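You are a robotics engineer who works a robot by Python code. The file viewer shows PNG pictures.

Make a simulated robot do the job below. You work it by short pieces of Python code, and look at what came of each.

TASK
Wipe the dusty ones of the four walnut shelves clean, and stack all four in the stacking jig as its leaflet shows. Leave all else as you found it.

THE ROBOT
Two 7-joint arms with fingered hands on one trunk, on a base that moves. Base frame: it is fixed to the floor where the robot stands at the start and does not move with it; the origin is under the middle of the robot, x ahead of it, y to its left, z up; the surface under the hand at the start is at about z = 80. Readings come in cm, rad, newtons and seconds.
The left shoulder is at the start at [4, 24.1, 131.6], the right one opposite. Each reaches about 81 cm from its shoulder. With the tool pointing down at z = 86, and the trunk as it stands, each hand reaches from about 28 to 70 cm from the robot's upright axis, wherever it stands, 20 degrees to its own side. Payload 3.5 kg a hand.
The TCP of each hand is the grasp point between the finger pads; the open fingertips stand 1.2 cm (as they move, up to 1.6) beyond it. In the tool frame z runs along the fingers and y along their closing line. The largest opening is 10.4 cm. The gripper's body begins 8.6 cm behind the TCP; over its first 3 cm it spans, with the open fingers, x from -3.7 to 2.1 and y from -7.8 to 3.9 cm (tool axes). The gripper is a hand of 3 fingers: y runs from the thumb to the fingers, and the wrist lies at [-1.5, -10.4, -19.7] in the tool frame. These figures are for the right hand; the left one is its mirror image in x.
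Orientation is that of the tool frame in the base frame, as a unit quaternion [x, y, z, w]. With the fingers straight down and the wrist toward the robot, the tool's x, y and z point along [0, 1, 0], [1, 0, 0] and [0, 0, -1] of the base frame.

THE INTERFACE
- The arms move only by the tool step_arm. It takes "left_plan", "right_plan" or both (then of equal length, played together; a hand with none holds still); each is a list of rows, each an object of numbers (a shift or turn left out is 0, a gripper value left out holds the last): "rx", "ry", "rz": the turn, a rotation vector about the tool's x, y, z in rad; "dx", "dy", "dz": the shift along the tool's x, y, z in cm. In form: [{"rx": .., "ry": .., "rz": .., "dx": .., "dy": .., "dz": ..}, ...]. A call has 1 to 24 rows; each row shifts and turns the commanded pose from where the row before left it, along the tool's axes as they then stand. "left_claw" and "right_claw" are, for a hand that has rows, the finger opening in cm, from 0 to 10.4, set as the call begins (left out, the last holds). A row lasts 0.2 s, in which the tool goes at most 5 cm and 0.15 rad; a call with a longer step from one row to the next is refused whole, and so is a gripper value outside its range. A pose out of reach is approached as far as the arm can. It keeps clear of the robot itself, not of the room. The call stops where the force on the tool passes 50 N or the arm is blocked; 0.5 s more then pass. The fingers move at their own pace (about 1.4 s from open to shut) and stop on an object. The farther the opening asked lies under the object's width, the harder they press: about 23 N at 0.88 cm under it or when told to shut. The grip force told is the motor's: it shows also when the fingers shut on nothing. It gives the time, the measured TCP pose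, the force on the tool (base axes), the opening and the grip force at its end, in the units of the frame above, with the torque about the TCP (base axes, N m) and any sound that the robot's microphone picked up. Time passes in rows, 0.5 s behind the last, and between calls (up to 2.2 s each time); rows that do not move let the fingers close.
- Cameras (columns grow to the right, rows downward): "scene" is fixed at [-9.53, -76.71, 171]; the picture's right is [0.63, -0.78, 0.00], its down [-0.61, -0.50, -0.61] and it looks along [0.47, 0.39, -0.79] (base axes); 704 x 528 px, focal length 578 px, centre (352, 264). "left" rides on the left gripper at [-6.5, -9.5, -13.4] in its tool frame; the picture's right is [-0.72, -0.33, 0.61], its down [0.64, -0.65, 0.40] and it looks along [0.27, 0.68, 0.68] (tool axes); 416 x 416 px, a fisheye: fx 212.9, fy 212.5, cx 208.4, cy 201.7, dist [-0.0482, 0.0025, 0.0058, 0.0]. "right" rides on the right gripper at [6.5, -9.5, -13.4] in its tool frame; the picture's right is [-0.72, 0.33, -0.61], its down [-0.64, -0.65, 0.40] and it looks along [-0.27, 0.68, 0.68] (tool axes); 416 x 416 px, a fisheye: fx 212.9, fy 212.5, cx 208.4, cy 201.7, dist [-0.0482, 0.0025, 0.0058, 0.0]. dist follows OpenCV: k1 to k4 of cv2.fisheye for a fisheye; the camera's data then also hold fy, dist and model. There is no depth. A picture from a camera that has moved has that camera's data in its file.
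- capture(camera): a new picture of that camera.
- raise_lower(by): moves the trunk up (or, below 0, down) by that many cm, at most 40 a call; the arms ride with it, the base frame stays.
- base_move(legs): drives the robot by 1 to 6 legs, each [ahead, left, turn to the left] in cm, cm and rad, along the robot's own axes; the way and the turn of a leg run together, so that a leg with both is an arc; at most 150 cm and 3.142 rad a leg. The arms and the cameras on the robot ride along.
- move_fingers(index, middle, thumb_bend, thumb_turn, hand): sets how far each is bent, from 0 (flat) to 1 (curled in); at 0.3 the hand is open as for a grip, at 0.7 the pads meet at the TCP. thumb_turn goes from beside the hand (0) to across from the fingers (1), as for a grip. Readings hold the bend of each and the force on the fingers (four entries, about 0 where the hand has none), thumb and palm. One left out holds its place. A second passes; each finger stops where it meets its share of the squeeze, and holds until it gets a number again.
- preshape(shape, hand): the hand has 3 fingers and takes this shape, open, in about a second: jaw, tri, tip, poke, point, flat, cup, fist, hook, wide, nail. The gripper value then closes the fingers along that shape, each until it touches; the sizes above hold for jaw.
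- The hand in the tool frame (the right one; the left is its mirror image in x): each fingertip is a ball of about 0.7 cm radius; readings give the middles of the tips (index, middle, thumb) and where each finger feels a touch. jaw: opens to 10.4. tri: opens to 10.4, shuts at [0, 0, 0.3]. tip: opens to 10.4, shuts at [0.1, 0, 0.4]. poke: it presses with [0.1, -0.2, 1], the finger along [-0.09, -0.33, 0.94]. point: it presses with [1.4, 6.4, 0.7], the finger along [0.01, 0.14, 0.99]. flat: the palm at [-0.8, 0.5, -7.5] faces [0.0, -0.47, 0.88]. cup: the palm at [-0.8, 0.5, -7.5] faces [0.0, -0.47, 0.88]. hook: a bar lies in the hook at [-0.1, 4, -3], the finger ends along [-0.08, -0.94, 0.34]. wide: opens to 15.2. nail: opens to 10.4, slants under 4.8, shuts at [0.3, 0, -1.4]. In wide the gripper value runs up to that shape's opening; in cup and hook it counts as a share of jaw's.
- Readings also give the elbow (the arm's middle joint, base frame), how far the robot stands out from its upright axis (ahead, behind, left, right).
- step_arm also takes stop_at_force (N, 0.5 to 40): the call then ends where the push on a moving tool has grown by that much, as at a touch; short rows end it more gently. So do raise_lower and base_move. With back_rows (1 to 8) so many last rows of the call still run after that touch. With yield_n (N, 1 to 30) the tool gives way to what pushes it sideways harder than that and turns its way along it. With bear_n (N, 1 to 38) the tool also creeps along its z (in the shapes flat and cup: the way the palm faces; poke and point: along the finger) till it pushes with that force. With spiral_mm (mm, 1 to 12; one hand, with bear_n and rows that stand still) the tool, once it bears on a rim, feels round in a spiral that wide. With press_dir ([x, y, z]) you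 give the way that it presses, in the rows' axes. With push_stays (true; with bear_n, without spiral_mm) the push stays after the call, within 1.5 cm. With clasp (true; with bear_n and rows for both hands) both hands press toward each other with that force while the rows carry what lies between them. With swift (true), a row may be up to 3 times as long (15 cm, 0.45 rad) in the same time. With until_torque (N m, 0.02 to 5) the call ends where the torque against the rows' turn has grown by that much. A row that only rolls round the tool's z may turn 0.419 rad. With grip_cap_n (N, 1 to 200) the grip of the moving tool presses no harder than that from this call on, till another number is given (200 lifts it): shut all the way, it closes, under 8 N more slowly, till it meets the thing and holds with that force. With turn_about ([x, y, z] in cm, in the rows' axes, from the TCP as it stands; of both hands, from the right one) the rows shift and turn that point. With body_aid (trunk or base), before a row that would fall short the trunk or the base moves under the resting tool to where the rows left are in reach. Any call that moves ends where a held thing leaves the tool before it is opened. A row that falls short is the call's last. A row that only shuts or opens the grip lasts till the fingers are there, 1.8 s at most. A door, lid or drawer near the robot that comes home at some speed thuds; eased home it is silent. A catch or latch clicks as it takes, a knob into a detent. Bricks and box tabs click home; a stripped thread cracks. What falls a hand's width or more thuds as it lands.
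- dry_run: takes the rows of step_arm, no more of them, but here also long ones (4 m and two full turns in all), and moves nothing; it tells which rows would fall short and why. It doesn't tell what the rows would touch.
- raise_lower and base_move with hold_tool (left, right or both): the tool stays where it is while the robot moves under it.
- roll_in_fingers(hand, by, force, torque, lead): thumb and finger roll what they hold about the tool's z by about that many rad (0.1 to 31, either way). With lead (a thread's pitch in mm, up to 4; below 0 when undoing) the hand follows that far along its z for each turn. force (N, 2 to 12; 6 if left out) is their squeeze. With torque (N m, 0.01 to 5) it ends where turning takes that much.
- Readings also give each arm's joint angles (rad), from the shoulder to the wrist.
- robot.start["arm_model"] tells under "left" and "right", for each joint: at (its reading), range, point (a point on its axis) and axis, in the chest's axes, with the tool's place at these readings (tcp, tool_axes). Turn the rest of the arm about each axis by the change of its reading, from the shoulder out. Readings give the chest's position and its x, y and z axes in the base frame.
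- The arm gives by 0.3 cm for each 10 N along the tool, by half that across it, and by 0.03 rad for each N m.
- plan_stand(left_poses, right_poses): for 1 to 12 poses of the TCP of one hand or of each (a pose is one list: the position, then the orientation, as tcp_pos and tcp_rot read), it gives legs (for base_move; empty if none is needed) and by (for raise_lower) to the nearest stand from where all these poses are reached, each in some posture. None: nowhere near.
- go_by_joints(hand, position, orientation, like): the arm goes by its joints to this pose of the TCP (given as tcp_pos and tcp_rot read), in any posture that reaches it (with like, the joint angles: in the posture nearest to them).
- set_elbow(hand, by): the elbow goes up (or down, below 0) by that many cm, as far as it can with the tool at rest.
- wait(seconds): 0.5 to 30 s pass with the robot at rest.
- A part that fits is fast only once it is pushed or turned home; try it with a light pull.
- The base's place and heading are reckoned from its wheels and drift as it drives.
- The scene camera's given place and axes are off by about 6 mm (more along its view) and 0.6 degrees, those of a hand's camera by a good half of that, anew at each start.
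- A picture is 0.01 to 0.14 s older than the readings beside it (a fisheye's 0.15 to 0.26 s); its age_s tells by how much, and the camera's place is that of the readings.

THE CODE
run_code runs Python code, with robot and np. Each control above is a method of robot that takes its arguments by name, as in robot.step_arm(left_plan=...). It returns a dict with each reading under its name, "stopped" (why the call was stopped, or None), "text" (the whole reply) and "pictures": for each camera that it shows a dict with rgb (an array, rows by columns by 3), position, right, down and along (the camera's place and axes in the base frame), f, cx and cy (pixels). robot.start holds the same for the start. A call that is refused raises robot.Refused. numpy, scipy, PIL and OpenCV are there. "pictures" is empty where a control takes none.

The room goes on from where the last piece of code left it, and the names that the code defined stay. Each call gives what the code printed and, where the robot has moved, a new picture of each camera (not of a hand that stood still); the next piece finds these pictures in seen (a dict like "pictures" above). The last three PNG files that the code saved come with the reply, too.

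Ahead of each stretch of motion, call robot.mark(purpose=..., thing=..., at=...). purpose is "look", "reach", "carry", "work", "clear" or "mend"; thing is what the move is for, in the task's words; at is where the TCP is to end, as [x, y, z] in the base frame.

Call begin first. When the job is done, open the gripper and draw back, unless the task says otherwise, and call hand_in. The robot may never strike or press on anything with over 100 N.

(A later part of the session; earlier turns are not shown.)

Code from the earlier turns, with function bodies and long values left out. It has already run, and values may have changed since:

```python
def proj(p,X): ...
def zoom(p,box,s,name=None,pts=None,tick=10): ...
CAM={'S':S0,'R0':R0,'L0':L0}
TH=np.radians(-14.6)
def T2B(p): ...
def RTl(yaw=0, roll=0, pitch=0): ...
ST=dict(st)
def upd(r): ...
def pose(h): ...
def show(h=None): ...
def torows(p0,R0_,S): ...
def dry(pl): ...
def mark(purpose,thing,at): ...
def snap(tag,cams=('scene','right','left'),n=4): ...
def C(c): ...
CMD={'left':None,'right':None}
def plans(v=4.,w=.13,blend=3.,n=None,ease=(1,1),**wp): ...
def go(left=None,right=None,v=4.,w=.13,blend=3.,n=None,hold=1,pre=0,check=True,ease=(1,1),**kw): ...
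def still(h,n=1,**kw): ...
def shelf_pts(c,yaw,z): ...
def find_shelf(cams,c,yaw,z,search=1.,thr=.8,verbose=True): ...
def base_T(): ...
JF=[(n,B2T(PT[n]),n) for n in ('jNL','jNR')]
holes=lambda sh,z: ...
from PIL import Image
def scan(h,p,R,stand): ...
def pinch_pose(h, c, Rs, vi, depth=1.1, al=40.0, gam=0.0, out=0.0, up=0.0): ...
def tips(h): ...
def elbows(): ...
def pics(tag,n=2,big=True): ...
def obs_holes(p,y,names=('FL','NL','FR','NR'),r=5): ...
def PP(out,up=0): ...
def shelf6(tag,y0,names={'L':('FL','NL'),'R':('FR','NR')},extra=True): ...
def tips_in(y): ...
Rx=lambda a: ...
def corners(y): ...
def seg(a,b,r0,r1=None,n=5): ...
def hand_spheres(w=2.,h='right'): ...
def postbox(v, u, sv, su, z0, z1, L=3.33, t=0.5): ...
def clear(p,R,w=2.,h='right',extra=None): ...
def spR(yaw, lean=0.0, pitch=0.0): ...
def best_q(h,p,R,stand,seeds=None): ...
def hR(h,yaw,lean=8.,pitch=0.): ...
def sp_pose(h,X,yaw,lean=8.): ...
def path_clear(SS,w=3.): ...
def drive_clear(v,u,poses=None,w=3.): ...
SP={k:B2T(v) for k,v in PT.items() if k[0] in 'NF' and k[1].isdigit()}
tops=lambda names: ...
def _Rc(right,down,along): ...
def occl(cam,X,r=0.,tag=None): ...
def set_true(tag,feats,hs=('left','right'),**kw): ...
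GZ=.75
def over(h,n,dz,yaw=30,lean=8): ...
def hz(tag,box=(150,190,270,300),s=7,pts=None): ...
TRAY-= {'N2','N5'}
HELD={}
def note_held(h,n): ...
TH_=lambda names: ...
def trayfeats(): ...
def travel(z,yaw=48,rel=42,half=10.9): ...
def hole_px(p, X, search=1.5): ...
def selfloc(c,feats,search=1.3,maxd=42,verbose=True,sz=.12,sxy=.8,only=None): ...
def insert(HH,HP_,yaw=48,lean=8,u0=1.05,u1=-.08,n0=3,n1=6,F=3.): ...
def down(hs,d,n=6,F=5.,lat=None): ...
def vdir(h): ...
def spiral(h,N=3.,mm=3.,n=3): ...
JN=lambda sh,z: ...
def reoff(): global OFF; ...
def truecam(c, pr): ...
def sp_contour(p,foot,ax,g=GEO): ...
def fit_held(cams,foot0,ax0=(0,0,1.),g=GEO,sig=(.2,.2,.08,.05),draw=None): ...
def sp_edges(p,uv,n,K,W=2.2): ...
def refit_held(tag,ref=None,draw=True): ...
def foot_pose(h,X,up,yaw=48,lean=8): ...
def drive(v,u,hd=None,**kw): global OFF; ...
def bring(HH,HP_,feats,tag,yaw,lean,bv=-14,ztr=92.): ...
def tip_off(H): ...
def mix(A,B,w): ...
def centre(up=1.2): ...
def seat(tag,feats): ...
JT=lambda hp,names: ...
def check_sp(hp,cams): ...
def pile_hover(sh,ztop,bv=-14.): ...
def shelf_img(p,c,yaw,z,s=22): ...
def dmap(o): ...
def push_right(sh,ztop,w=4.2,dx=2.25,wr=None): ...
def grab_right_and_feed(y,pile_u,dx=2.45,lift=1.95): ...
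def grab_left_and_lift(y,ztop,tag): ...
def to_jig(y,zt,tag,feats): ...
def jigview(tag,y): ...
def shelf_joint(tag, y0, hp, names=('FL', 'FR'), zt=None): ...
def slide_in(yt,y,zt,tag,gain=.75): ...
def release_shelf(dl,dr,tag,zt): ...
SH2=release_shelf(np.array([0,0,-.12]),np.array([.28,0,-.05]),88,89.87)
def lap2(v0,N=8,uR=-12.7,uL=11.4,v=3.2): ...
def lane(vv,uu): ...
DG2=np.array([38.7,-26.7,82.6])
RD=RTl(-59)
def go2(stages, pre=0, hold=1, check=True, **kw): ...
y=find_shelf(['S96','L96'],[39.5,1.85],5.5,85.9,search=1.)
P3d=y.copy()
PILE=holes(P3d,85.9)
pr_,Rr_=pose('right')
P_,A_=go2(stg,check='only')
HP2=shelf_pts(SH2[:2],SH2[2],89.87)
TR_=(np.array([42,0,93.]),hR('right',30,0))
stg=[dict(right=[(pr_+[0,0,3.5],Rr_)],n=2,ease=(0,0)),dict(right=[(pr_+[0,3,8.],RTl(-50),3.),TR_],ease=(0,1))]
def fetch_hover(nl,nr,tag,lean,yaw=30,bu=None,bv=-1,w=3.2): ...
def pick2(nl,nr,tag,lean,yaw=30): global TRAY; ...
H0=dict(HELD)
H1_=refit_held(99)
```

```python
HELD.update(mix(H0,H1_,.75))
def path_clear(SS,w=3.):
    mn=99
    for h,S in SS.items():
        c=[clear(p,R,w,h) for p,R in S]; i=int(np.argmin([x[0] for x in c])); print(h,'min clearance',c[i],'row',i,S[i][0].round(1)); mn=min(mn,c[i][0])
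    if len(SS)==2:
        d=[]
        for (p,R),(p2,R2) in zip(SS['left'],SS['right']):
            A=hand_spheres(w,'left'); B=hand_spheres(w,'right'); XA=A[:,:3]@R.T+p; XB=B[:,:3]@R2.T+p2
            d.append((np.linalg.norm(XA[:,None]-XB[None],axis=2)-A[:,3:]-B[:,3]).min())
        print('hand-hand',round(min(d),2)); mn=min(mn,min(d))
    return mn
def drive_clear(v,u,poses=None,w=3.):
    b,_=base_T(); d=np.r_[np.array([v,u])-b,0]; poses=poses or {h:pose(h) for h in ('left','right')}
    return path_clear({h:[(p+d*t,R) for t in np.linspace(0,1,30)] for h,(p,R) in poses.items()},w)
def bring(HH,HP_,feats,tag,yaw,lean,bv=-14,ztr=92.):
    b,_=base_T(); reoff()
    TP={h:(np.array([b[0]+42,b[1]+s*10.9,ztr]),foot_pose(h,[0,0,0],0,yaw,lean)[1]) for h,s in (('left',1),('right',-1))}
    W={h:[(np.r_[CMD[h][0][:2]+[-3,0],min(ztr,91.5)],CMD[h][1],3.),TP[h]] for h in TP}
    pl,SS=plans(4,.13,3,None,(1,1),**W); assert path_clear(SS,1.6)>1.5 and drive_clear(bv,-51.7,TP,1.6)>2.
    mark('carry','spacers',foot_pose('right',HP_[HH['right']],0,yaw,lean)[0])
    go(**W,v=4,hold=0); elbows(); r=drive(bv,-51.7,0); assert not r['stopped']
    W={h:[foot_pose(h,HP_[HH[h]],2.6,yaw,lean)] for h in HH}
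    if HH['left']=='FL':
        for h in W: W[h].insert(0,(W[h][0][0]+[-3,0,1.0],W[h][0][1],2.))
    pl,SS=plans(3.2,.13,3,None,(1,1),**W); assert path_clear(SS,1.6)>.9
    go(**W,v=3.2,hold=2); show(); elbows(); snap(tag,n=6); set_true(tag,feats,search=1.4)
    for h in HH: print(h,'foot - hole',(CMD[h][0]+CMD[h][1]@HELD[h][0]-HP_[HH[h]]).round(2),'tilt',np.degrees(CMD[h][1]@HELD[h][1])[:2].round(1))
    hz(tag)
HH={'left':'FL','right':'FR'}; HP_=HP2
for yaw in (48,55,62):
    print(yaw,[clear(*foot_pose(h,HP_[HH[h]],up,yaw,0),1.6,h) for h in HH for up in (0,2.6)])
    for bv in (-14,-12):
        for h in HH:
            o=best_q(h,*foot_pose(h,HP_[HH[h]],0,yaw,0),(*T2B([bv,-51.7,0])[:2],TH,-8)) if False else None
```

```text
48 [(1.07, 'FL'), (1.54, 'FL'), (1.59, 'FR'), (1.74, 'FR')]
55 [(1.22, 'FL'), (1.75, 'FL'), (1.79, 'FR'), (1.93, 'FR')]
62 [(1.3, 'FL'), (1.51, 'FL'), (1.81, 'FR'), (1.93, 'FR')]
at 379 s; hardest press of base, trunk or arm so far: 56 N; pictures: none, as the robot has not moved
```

```python
F2=holes(SH2,89.87)+JF
bring(HH,HP_,F2,100,50,0,-14,95.5); H2_=refit_held(100); tip_off(HELD); tip_off(H2_)
```

```text
left min clearance (8.98, 'lt') row 0 [55.7 14.9 88.3]
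right min clearance (10.97, 'wall') row 0 [55.7  2.2 88.4]
hand-hand 5.33
left min clearance (7.75, 'FL') row 25 [ 29.6 -32.6  95.5]
right min clearance (4.34, 'FL') row 16 [ 33.3 -35.9  95.5]
hand-hand 13.18
elbows rel. base [array([ 24.,  45., 111.]), array([ 23., -43., 108.])] ['hardest press of base, trunk or arm so far: 56 N']
base (array([-14.35100818, -53.0936913 ]), np.float64(-0.5823308832931035)) None t 384.2
left min clearance (1.6, 'FL') row 5 [ 40.7 -40.7  94.3]
right min clearance (1.79, 'FR') row 5 [ 40.6 -62.6  94.3]
hand-hand 12.87
left [ 40.82 -40.7   94.2 ] ypr [-50.1  -1.1  -0.3] F [0.2 0.7 0. ] Tq [-0.01, -0.03, -0.02] open 1.27 grip 9.7 ff [4.2, 5.8, 0.0, 0.0, 8.5, 0.0]
    q [1.138, 0.614, -1.105, 1.555, 1.194, -1.049, -0.061] elbow [ 14.8 -12.9 111.8]
right [ 40.62 -62.77  94.4 ] ypr [49.9 -1.9  0.6] F [0.5 0.6 0.5] Tq [-0.01, 0.01, -0.03] open 1.14 grip 6.9 ff [3.2, 5.1, 0.1, 0.2, 7.0, 0.0]
    q [1.021, 0.531, -0.937, 1.602, 1.019, -1.155, -0.07] elbow [ 13.6 -89.6 109.1]
    stopped: None t 386.7 ['left_touch: [[-0.3, 0.74, 0.37], [0.79, 0.68, 0.42], [0.11, -1.19, 0.32]]', 'right_touch: [[0.3, 0.73, 0.43], [-0.9, 0.77, 0.37], [-0.04, -0.93, 0.23]]']
elbows rel. base [array([ 29.,  40., 112.]), array([ 28., -37., 109.])] ['hardest press of base, trunk or arm so far: 56 N']
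L100 ['FL', 'NL', 'FR', 'NR'] shift [ 0.19 -0.98 -0.23] turn [-0.01 -0.01  0.18] res px [0.2 0.1 0.  0.2]
    left [ 41.02 -41.65  94.09] [-50.   -1.1  -0.2]
R100 ['FR', 'NR'] shift [ 0.28 -1.05 -0.18] turn [-0.01  0.01 -0.1 ] res px [0.1 0.1]
    right [ 40.89 -63.82  94.16] [49.8 -2.   0.5]
left foot - hole [ 0.29 -0.92  2.36] tilt [-0.2 -0.2]
right foot - hole [ 0.28 -1.22  2.48] tilt [0.  0.1]
left foot [ 0.05 -0.05  0.  ] tip [ 0.06 -0.04  0.  ] tilt [-1.3 -0.9] {'felt': (6, 0.06), 'peg': (7, 0.07), 'rim': (9, -0.06), 'side': (7, 0.03)}
right foot [ 0.    0.   -0.01] tip [ 0.03  0.02 -0.01] tilt [-1.7 -0.8] {'felt': (4, -0.0), 'peg': (7, -0.05), 'rim': (4, 0.14), 'side': (9, -0.13)}
left tip - hole [ 0.29 -0.92  1.46] foot in tool [ 0.09 -0.    1.86]
right tip - hole [ 0.28 -1.23  1.58] foot in tool [-0.16  0.05  1.82]
left tip - hole [ 0.35 -0.96  1.46] foot in tool [0.09 0.07 1.86]
right tip - hole [ 0.31 -1.21  1.57] foot in tool [-0.16  0.06  1.83]
at 387 s; hardest press of base, trunk or arm so far: 56 N; pictures: scene, right, left, a.png, b.png
```

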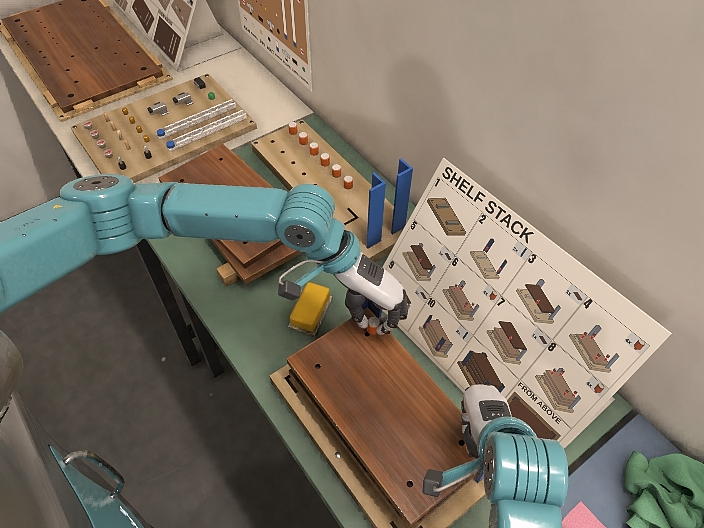

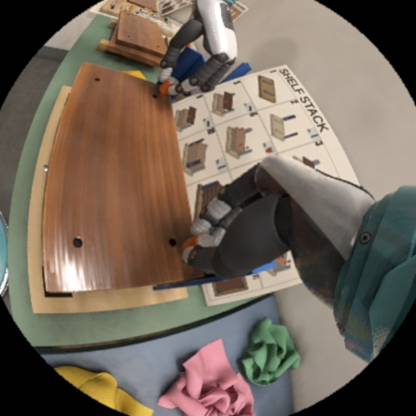

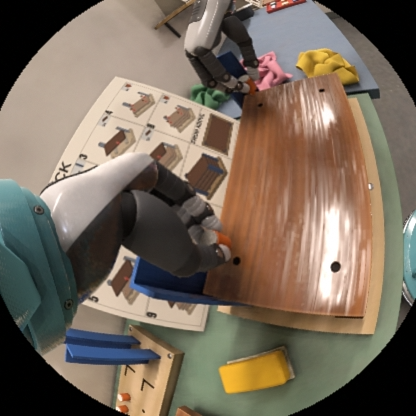

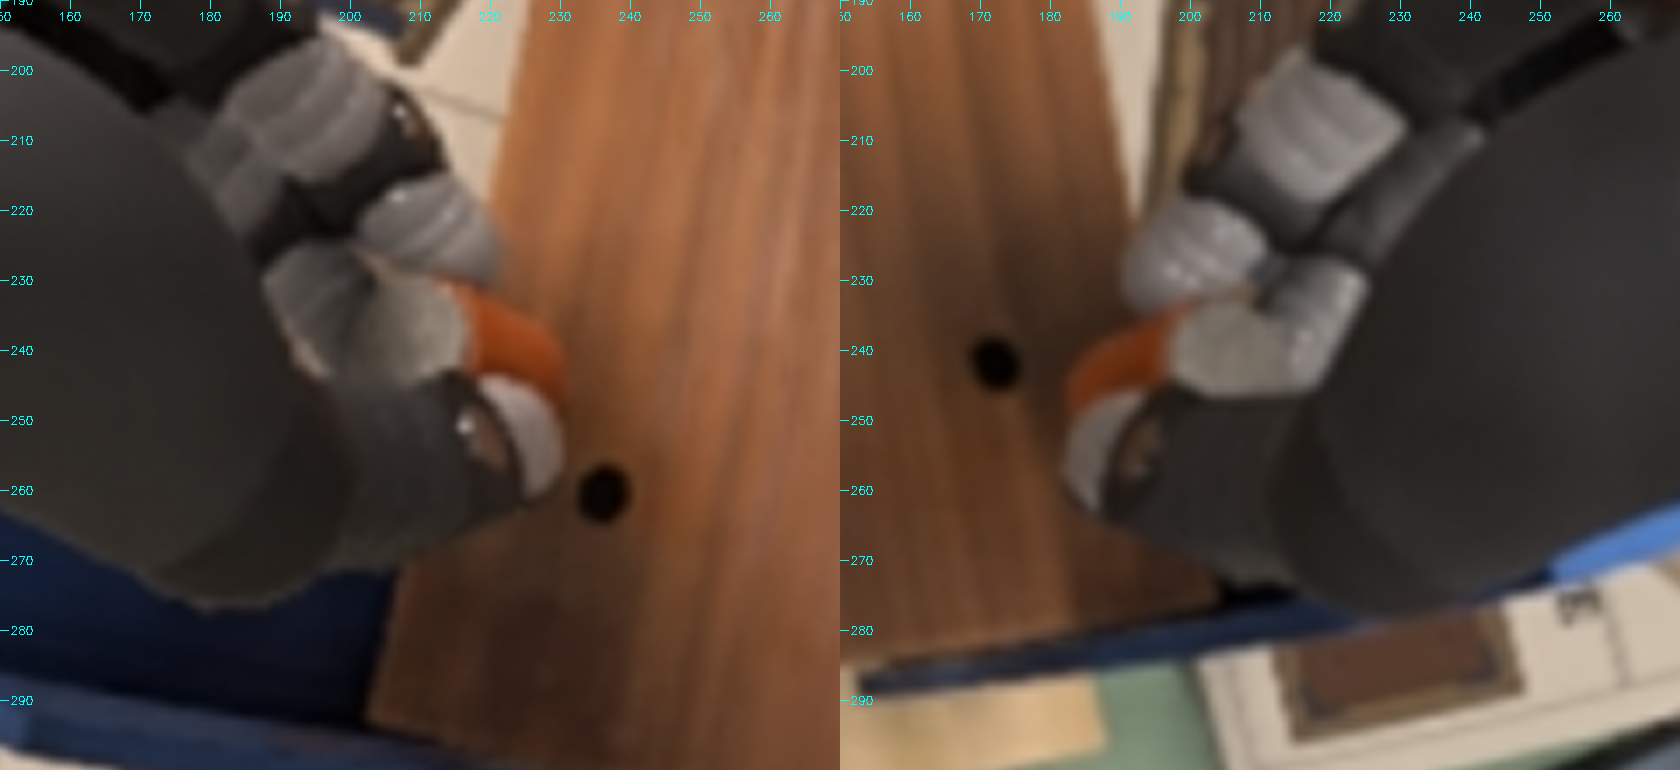

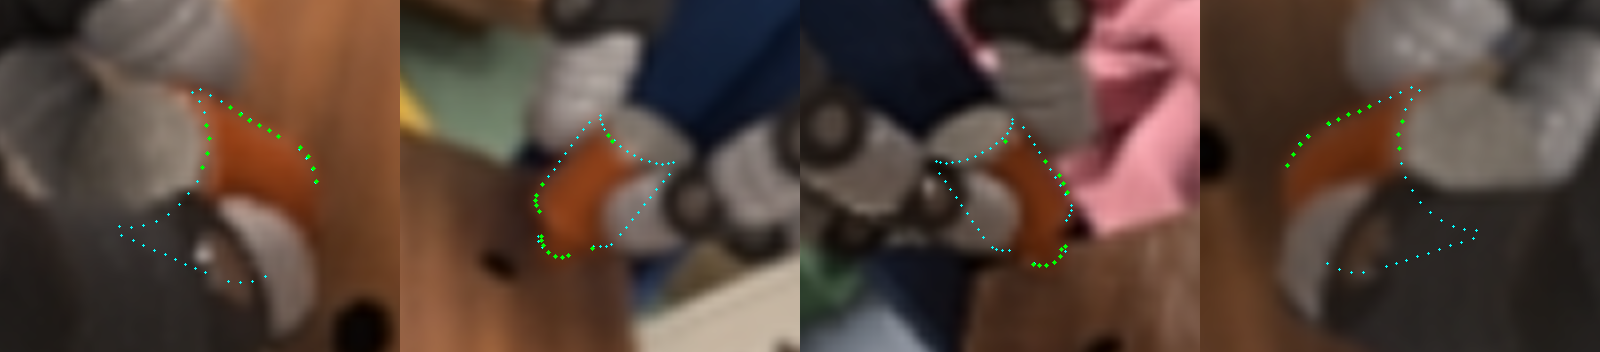

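```python
HELD.update(mix(HELD,H2_,.6)); reoff()
mark('carry','spacers',foot_pose('right',HP_[HH['right']],0,50,0)[0])
insert(HH,HP_,u0=1.15,n0=4); show(); snap(101,n=4); set_true(101,F2,search=.9)
for h in HH: print(h,'foot - hole',(CMD[h][0]+CMD[h][1]@HELD[h][0]-HP_[HH[h]]).round(2))
hz(101)
```

```text
left [ 40.69 -40.77  93.04] ypr [-50.1  -1.6  -0. ] F [ 1.2 -0.6  0. ] Tq [-0.01, -0.01, 0.04] open 1.28 grip 9.3 ff [4.4, 6.2, 0.0, 0.0, 8.9, 0.1]
    q [1.107, 0.639, -1.1, 1.555, 1.204, -1.025, -0.087] elbow [ 14.5 -13.5 111.4]
right [ 40.5  -62.55  92.83] ypr [50.  -2.   0.5] F [ 0.1 -0.4 -0.8] Tq [-0.01, -0.03, 0.01] open 1.1 grip 9.2 ff [4.2, 6.1, 0.1, 0.1, 8.6, 0.0]
    q [0.998, 0.503, -0.955, 1.592, 0.979, -1.134, -0.052] elbow [ 13.9 -90.1 108.1]
    stopped: stopped in row 7 (left hand): the force on the tool changed by as much as was asked; the commanded pose now lies on the row's line, as far along as the tool got t 388.6 ['left_touch: [[-0.36, 0.87, 0.31], [0.82, 0.76, 0.38], [0.14, -1.12, 0.3]]', 'right_touch: [[0.27, 0.84, 0.27], [-0.86, 0.89, 0.39], [-0.14, -0.85, 0.32]]']
L101 ['NL', 'FR', 'NR'] shift [ 0.09  0.1  -0.15] turn [ 0.07 -0.03  0.08] res px [0.  0.3 0.4]
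    left [ 40.72 -40.63  92.92] [-50.1  -1.5  -0.1]
R101 ['NL', 'NR'] shift [ 0.1 -0.  -0.2] turn [-0.11 -0.04  0.06] res px [0.1 0. ]
    right [ 40.54 -62.55  92.7 ] [50.  -2.1  0.5]
left foot - hole [0.01 0.06 1.19]
right foot - hole [-0.05  0.05  1.01]
at 389 s; hardest press of base, trunk or arm so far: 56 N; pictures: scene, right, left, a.png
```

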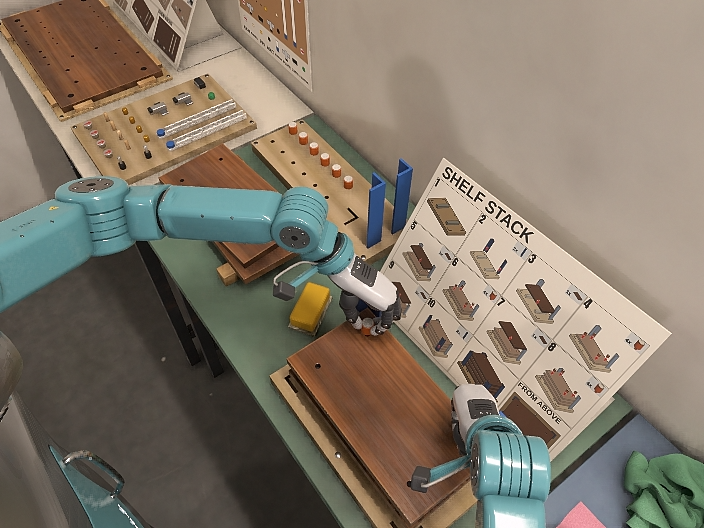

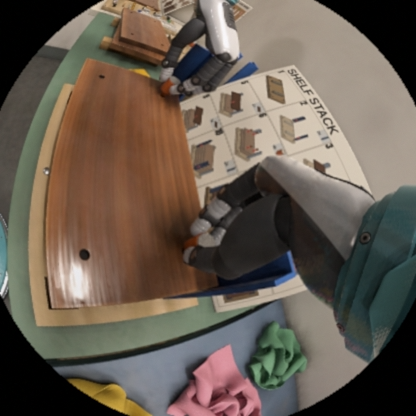

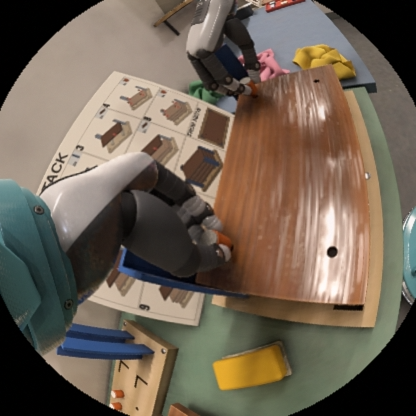

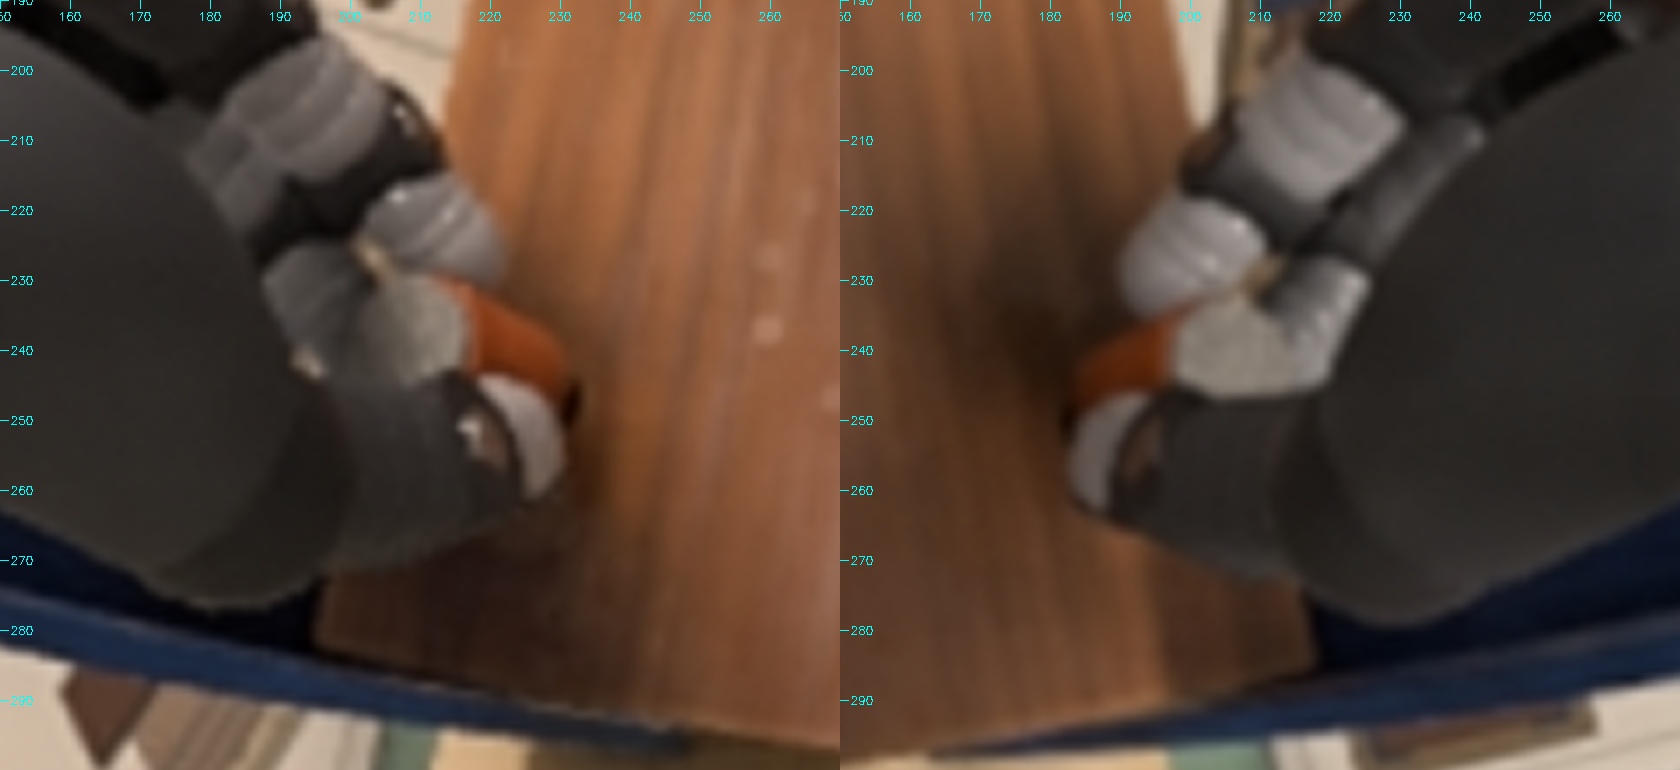

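```python
snap(101,n=10); set_true(101,F2,search=.9); H3_=refit_held(101); tip_off(HELD); tip_off(H3_)
ims=[]
for k,h in (('R101','left'),('L101','right')):
    p=truecam(k,CMD['left' if k[0]=='L' else 'right']); X=HP_[HH[h]]; c=proj(p,T2B(X)); box=(int(c[0])-22,int(c[1])-24,int(c[0])+22,int(c[1])+12)
    ring=[proj(p,T2B(X+[.42*np.cos(a),.42*np.sin(a),0])) for a in np.linspace(0,6.28,8,endpoint=False)]
    ims.append(np.vstack([zoom(p,box,16,tick=0),zoom(p,box,16,tick=0,pts=ring)]))
Image.fromarray(np.clip(np.hstack(ims),0,255).astype(np.uint8)).save('a.png')
```

```text
L101 ['NL', 'FR', 'NR'] shift [ 0.09  0.1  -0.15] turn [ 0.07 -0.03  0.08] res px [0.  0.3 0.4]
    left [ 40.72 -40.63  92.92] [-50.1  -1.5  -0.1]
R101 ['NL', 'NR'] shift [ 0.1 -0.  -0.2] turn [-0.11 -0.04  0.06] res px [0.1 0. ]
    right [ 40.54 -62.55  92.7 ] [50.  -2.1  0.5]
left foot [ 0.   -0.01  0.02] tip [ 0.   -0.02  0.02] tilt [-0.6 -0. ] {'felt': (3, 0.05), 'peg': (3, 0.45), 'rim': (7, -0.02), 'side': (9, 0.03)}
right foot [ 0.   -0.05 -0.02] tip [-0.01 -0.06 -0.02] tilt [-0.6  0.1] {'felt': (5, -0.03), 'peg': (6, -1.02), 'rim': (7, 0.16), 'side': (11, -0.11)}
left tip - hole [0.02 0.06 0.29] foot in tool [0.09 0.04 1.86]
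right tip - hole [-0.04  0.05  0.11] foot in tool [-0.16  0.05  1.83]
left tip - hole [0.02 0.04 0.31] foot in tool [0.08 0.05 1.84]
right tip - hole [-0.04 -0.    0.09] foot in tool [-0.19  0.02  1.85]
at 389 s; hardest press of base, trunk or arm so far: 56 N; pictures: b.png, a.png
```

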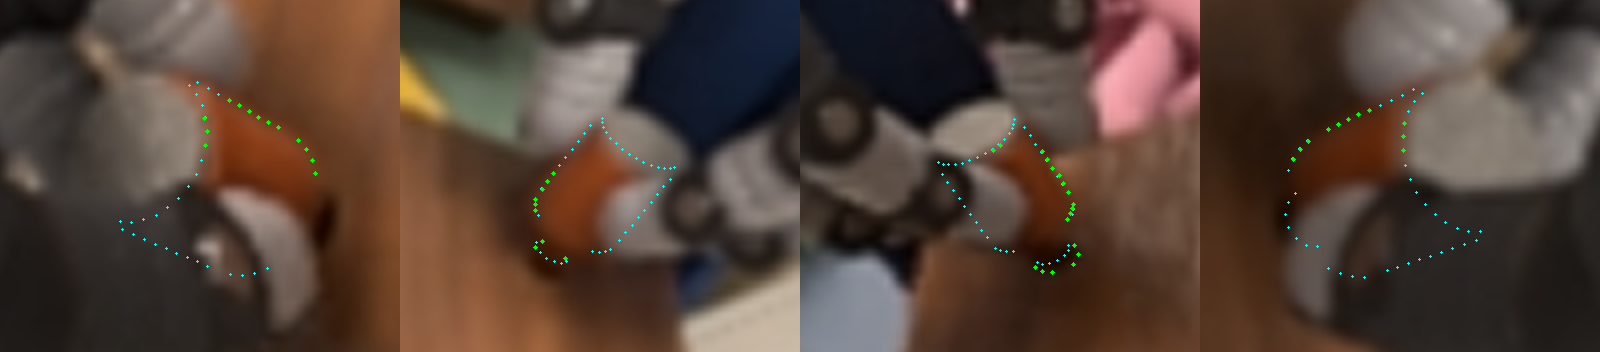

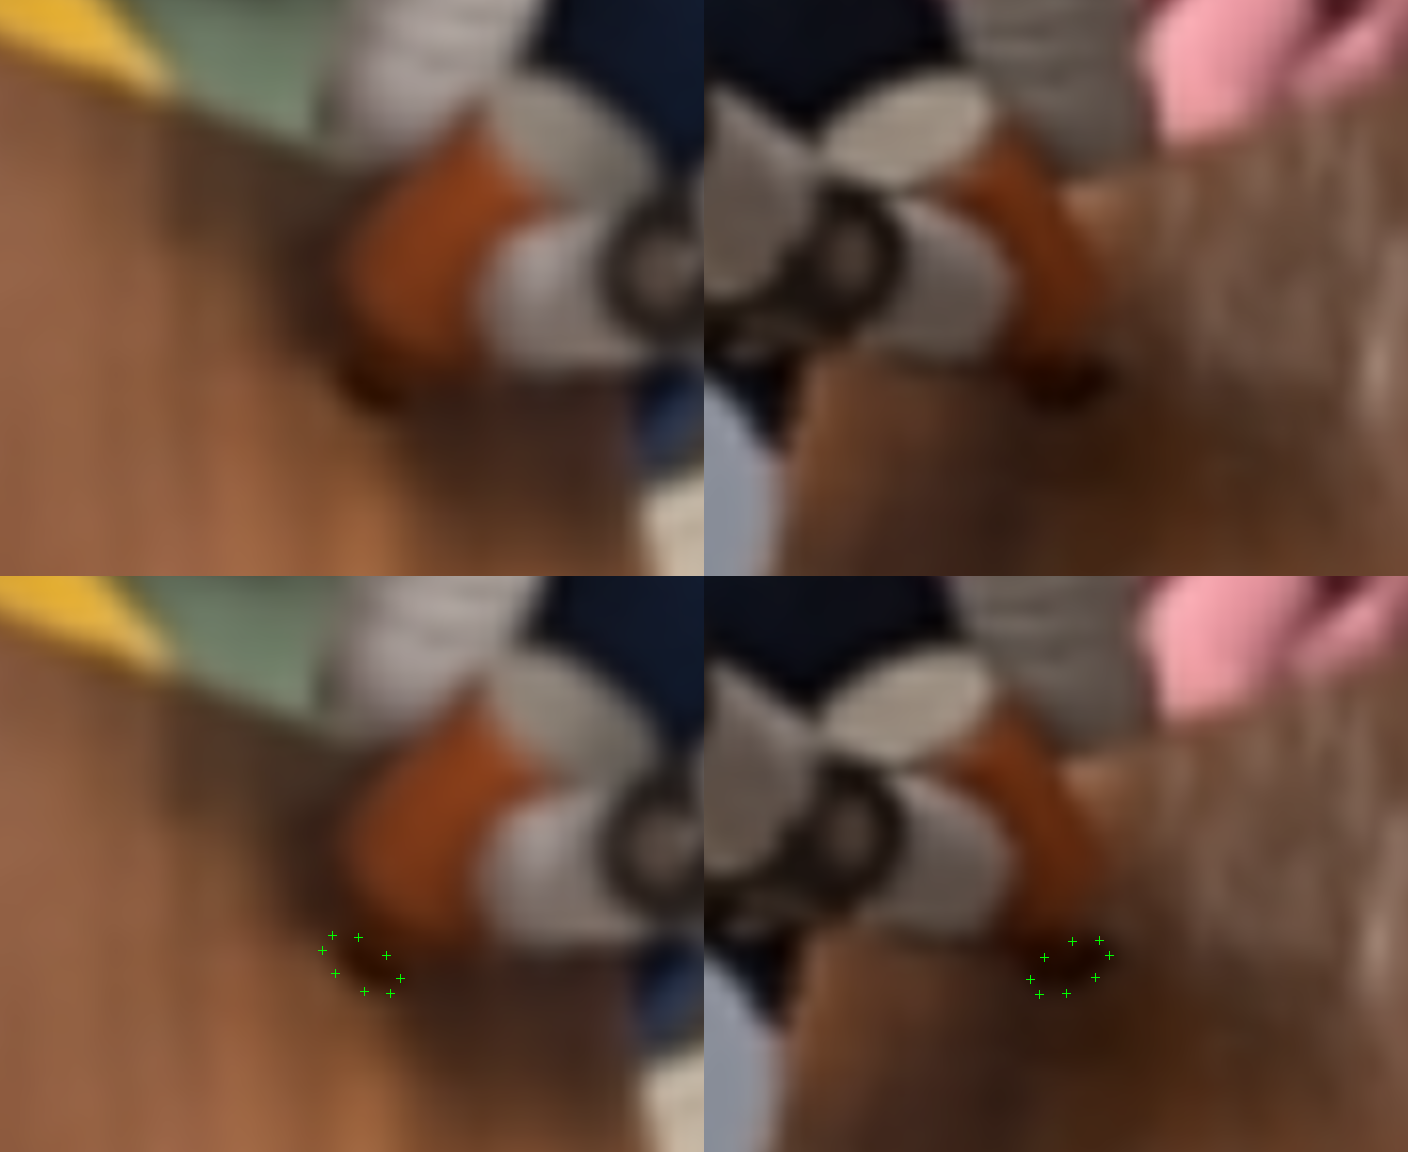

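```python
def press_in(hs,lat,N=3.,n=4):
    pl={}
    for h in hs:
        p0,R0=pose(h); pl[h+'_plan']=torows(p0,R0,[(p0+np.r_[lat[h],0],R0)])+[{'dx':0.}]*(n-1); CMD[h]=None
    return upd(robot.step_arm(**pl,bear_n=N))
def feet(tag,feats):
    snap(tag,n=4); set_true(tag,feats,search=.9)
    o={h:CMD[h][0]+CMD[h][1]@HELD[h][0]-HP_[HH[h]] for h in HH}
    for h in HH: print(h,'foot - hole',o[h].round(2))
    return o
press_in(HH,{'left':[0,-.05],'right':[.04,-.02]}); show(); o=feet(102,F2); hz(102)
```

```text
left [ 40.7  -40.64  92.57] ypr [-50.1  -1.6  -0. ] F [ 0.1 -0.6  1.1] Tq [-0.01, 0.02, -0.01] open 1.38 grip 9.7 ff [4.8, 6.3, 0.0, 0.0, 8.9, 0.0]
    q [1.1, 0.637, -1.101, 1.552, 1.201, -1.018, -0.093] elbow [ 14.2 -13.1 111.2]
right [ 40.36 -62.55  92.46] ypr [50.  -2.   0.6] F [-0.6 -0.4  0.6] Tq [0.01, 0.0, 0.0] open 1.18 grip 6.5 ff [3.5, 4.7, 0.0, 0.0, 7.0, 0.1]
    q [0.991, 0.501, -0.958, 1.581, 0.976, -1.122, -0.059] elbow [ 13.4 -89.8 107.8]
    stopped: None t 389.8 ['left_touch: [[-0.36, 0.78, 0.36], [0.74, 0.77, 0.44], [0.12, -0.97, 0.18]]', 'right_touch: [[0.33, 0.62, 0.4], [-0.91, 0.88, 0.36], [-0.11, -0.9, 0.27]]']
L102 ['NL', 'NR'] shift [ 0.09  0.08 -0.02] turn [ 0.01 -0.01  0.14] res px [0. 0.]
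    left [ 40.69 -40.62  92.63] [-50.   -1.6  -0.2]
R102 ['NL', 'NR'] shift [ 0.06 -0.14 -0.07] turn [-0.06 -0.02  0.06] res px [0.1 0. ]
    right [ 40.58 -62.57  92.34] [49.9 -2.1  0.6]
left foot - hole [-0.03  0.07  0.9 ]
right foot - hole [-0.01  0.03  0.65]
at 390 s; hardest press of base, trunk or arm so far: 56 N; pictures: scene, right, left, a.png
```

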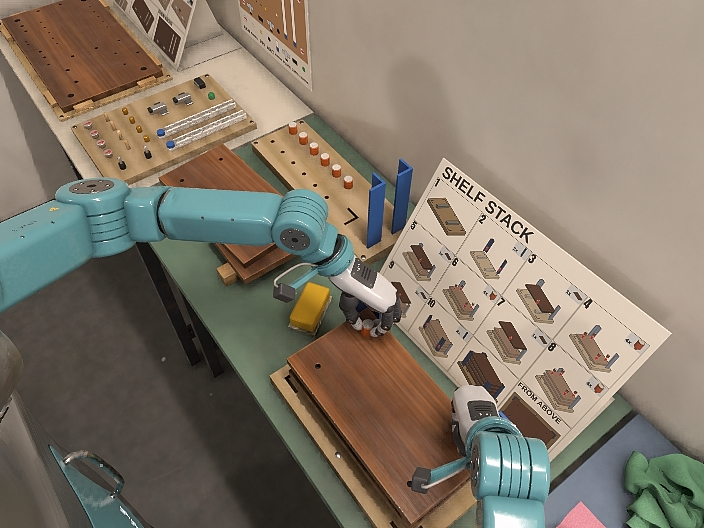

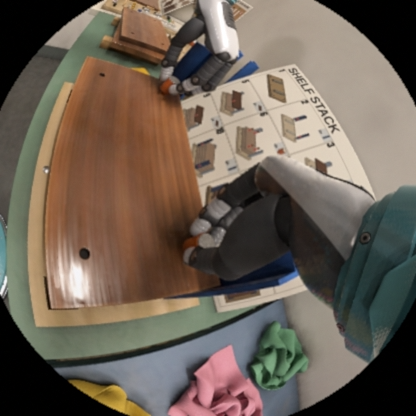

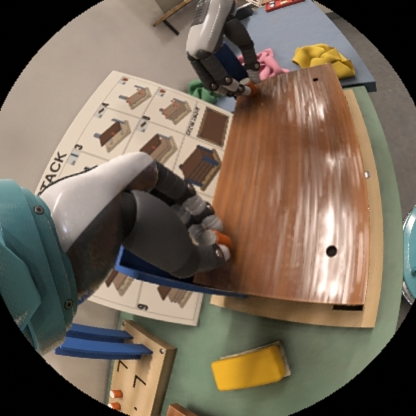

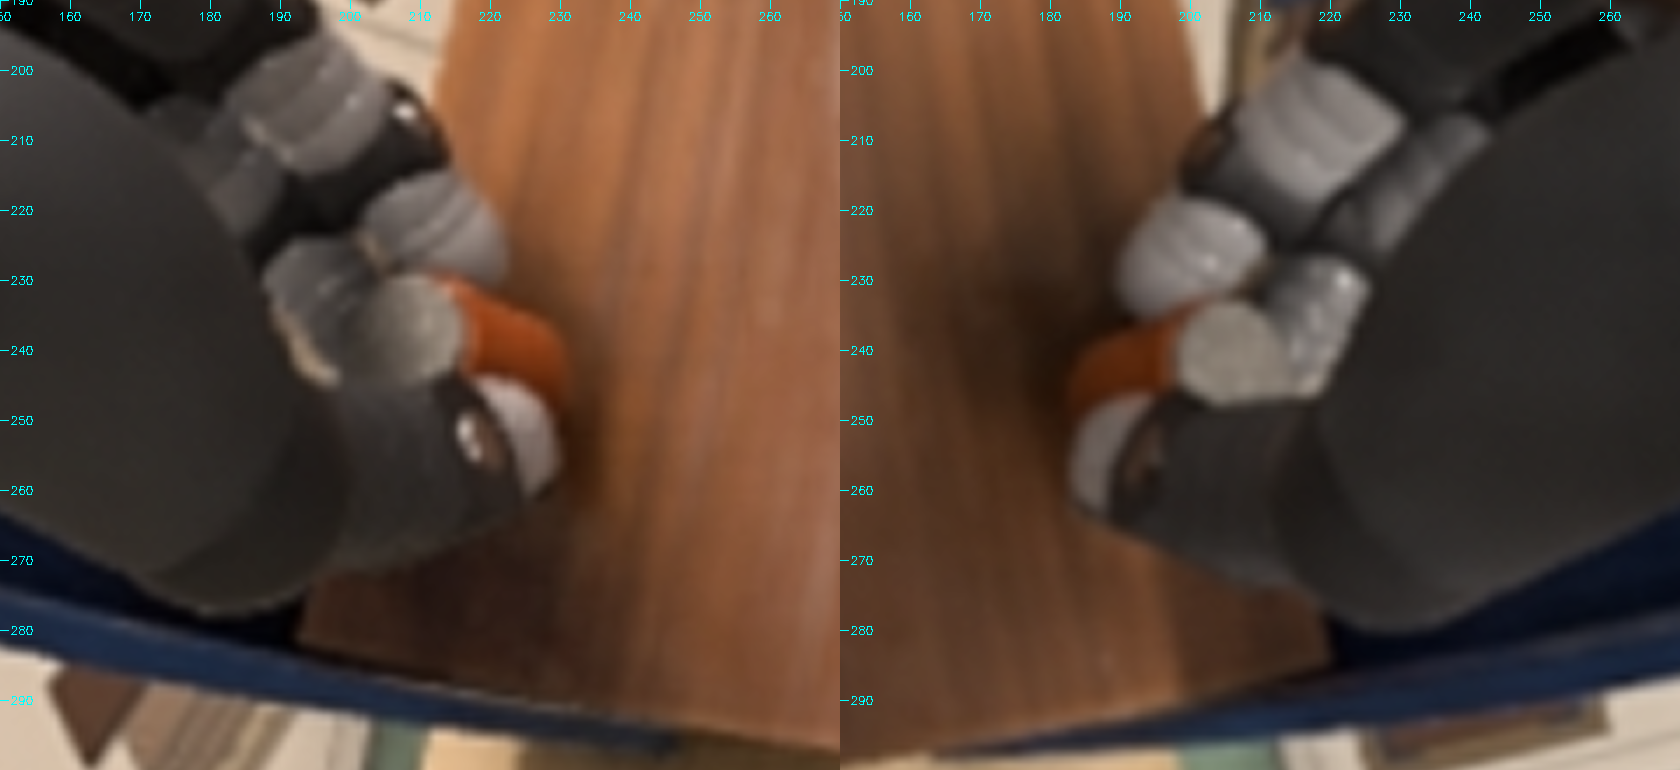

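```python
down(['left','right'],{'left':.9,'right':.68},n=4,F=4.5,lat={'left':[.02,-.04],'right':[0,0]}); show(); o=feet(103,F2)
```

```text
left [ 40.9  -40.76  91.91] ypr [-50.1  -1.5   0. ] F [-0.6 -0.6  4.8] Tq [0.01, -0.03, -0.03] open 1.44 grip 9.6 ff [4.7, 5.4, 0.0, 0.0, 9.0, 0.1]
    q [1.089, 0.63, -1.103, 1.536, 1.196, -1.004, -0.103] elbow [ 14.1 -13.7 110.8]
right [ 40.4  -62.6   91.95] ypr [49.9 -2.1  0.6] F [0.4 0.3 1. ] Tq [0.03, 0.0, -0.01] open 1.16 grip 8.2 ff [5.5, 6.3, 0.1, 0.1, 9.3, 0.1]
    q [0.983, 0.499, -0.96, 1.574, 0.97, -1.112, -0.065] elbow [ 13.6 -89.4 107.7]
    stopped: None t 391.7 ['left_touch: [[-0.31, 0.74, 0.35], [0.83, 0.66, 0.28], [0.1, -1.15, 0.22]]', 'right_touch: [[0.28, 0.78, 0.39], [-0.91, 0.92, 0.43], [-0.02, -0.84, 0.25]]']
L103 ['NL', 'NR'] shift [-0.09  0.16 -0.09] turn [ 0.06 -0.02  0.42] res px [0.1 0.1]
    left [ 40.63 -40.7   91.85] [-49.8  -1.5   0. ]
R103 ['NL', 'NR'] shift [ 0.21 -0.19 -0.16] turn [-0.12 -0.03  0.37] res px [0.1 0.1]
    right [ 40.54 -62.58  91.7 ] [50.2 -2.1  0.6]
left foot - hole [-0.08 -0.02  0.12]
right foot - hole [-0.05  0.02  0.  ]
at 392 s; hardest press of base, trunk or arm so far: 56 N; pictures: scene, right, left
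```

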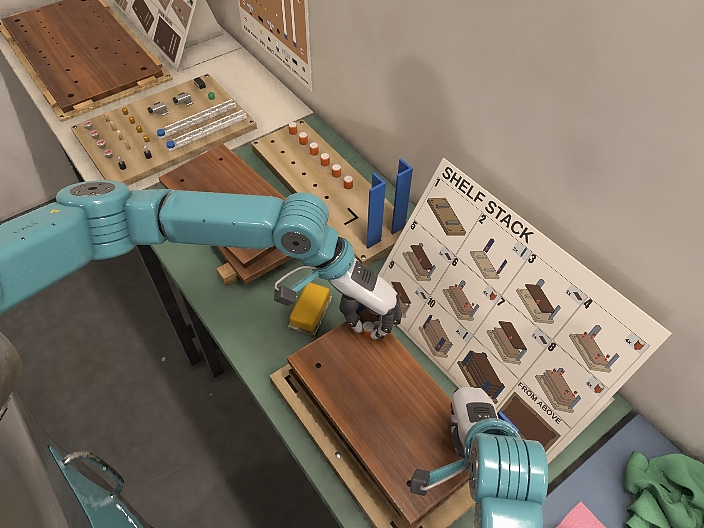

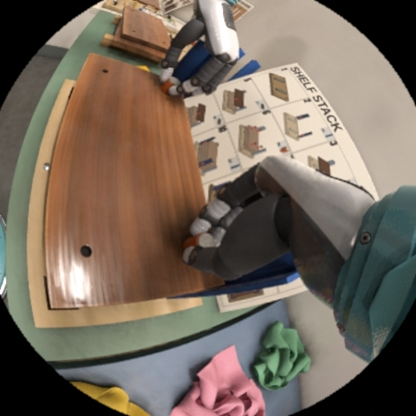

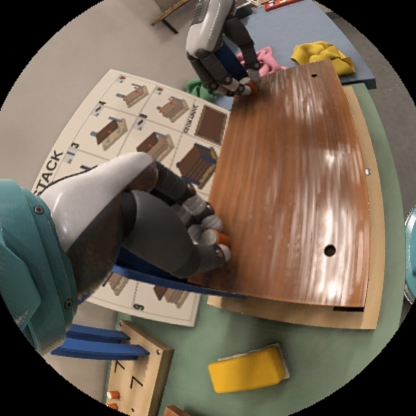

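```python
def release_sp(ztr,half=8.5,yaw=30,rel=42):
    reoff(); b,_=base_T(); CMD['left']=CMD['right']=None
    TP={h:(np.array([b[0]+rel,b[1]+s*half,ztr]),hR(h,yaw,0)) for h,s in (('left',1),('right',-1))}
    stg=[dict(n=3,ease=(1,0),**{h:[(pose(h)[0]+[0,0,2.4],pose(h)[1])] for h in TP}),dict(ease=(0,1),**{h:[(pose(h)[0]+[-3,0,3.4],pose(h)[1],1.5),TP[h]] for h in TP})]
    P_,A_=go2(stg,check='only'); assert path_clear(A_,3.2)>.7
    mark('clear','spacers',TP['right'][0])
    go2(stg,pre=2,hold=0,left_claw=3.1,right_claw=3.1); show(); elbows()
release_sp(95.5); snap(104,('scene',),8)
y=find_shelf(['S104'],SH2[:2],SH2[2],89.87); check_sp(HP2,['S104']) if False else check_sp({k:HP2[k] for k in ('FL','FR')},['S104'])
Image.fromarray(CAM['S104']['rgb'].astype(np.uint8)).resize((1408,1056),Image.LANCZOS).save('s.png')
```

```text
left min clearance (1.45, 'FL') row 0 [ 40.8 -40.7  92.3]
right min clearance (2.14, 'FR') row 0 [ 40.3 -62.6  92.4]
hand-hand 9.59
left [ 27.63 -44.71  95.26] ypr [-29.8   0.   -0.1] F [ 0.4 -0.2  0.1] Tq [0.0, 0.02, -0.01] open 3.23 grip 0.1 ff [0.0, 0.0, 0.1, 0.1, 0.0, 0.0]
    q [0.962, 0.684, -1.129, 2.239, 0.634, -1.41, 0.826] elbow [ 11.8 -12.1 108.6]
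right [ 27.97 -61.47  95.66] ypr [29.9 -0.1  0.1] F [ 1.2  0.2 -0.6] Tq [-0.01, 0.01, 0.04] open 2.97 grip 0.0 ff [0.0, 0.0, 0.0, 0.0, 0.0, 0.1]
    q [0.819, 0.593, -0.953, 2.22, 0.597, -1.494, 0.679] elbow [  9.3 -92.3 105.6]
    stopped: None t 395.6 []
elbows rel. base [array([ 26.,  41., 109.]), array([ 24., -39., 106.])] ['hardest press of base, trunk or arm so far: 56 N']
   S104 FL [ 40.77 -40.69] -1
   S104 NL [ 30.6  -41.15] 0.4
   S104 FR [ 40.17 -62.77] 0.49
   S104 NR [ 31.8  -62.96] 0.32
FL [('S104', [0.15, 0.07], 17)]
FR [('S104', [0.08, -0.02], 16)]
at 396 s; hardest press of base, trunk or arm so far: 56 N; pictures: scene, right, left, s.png
```

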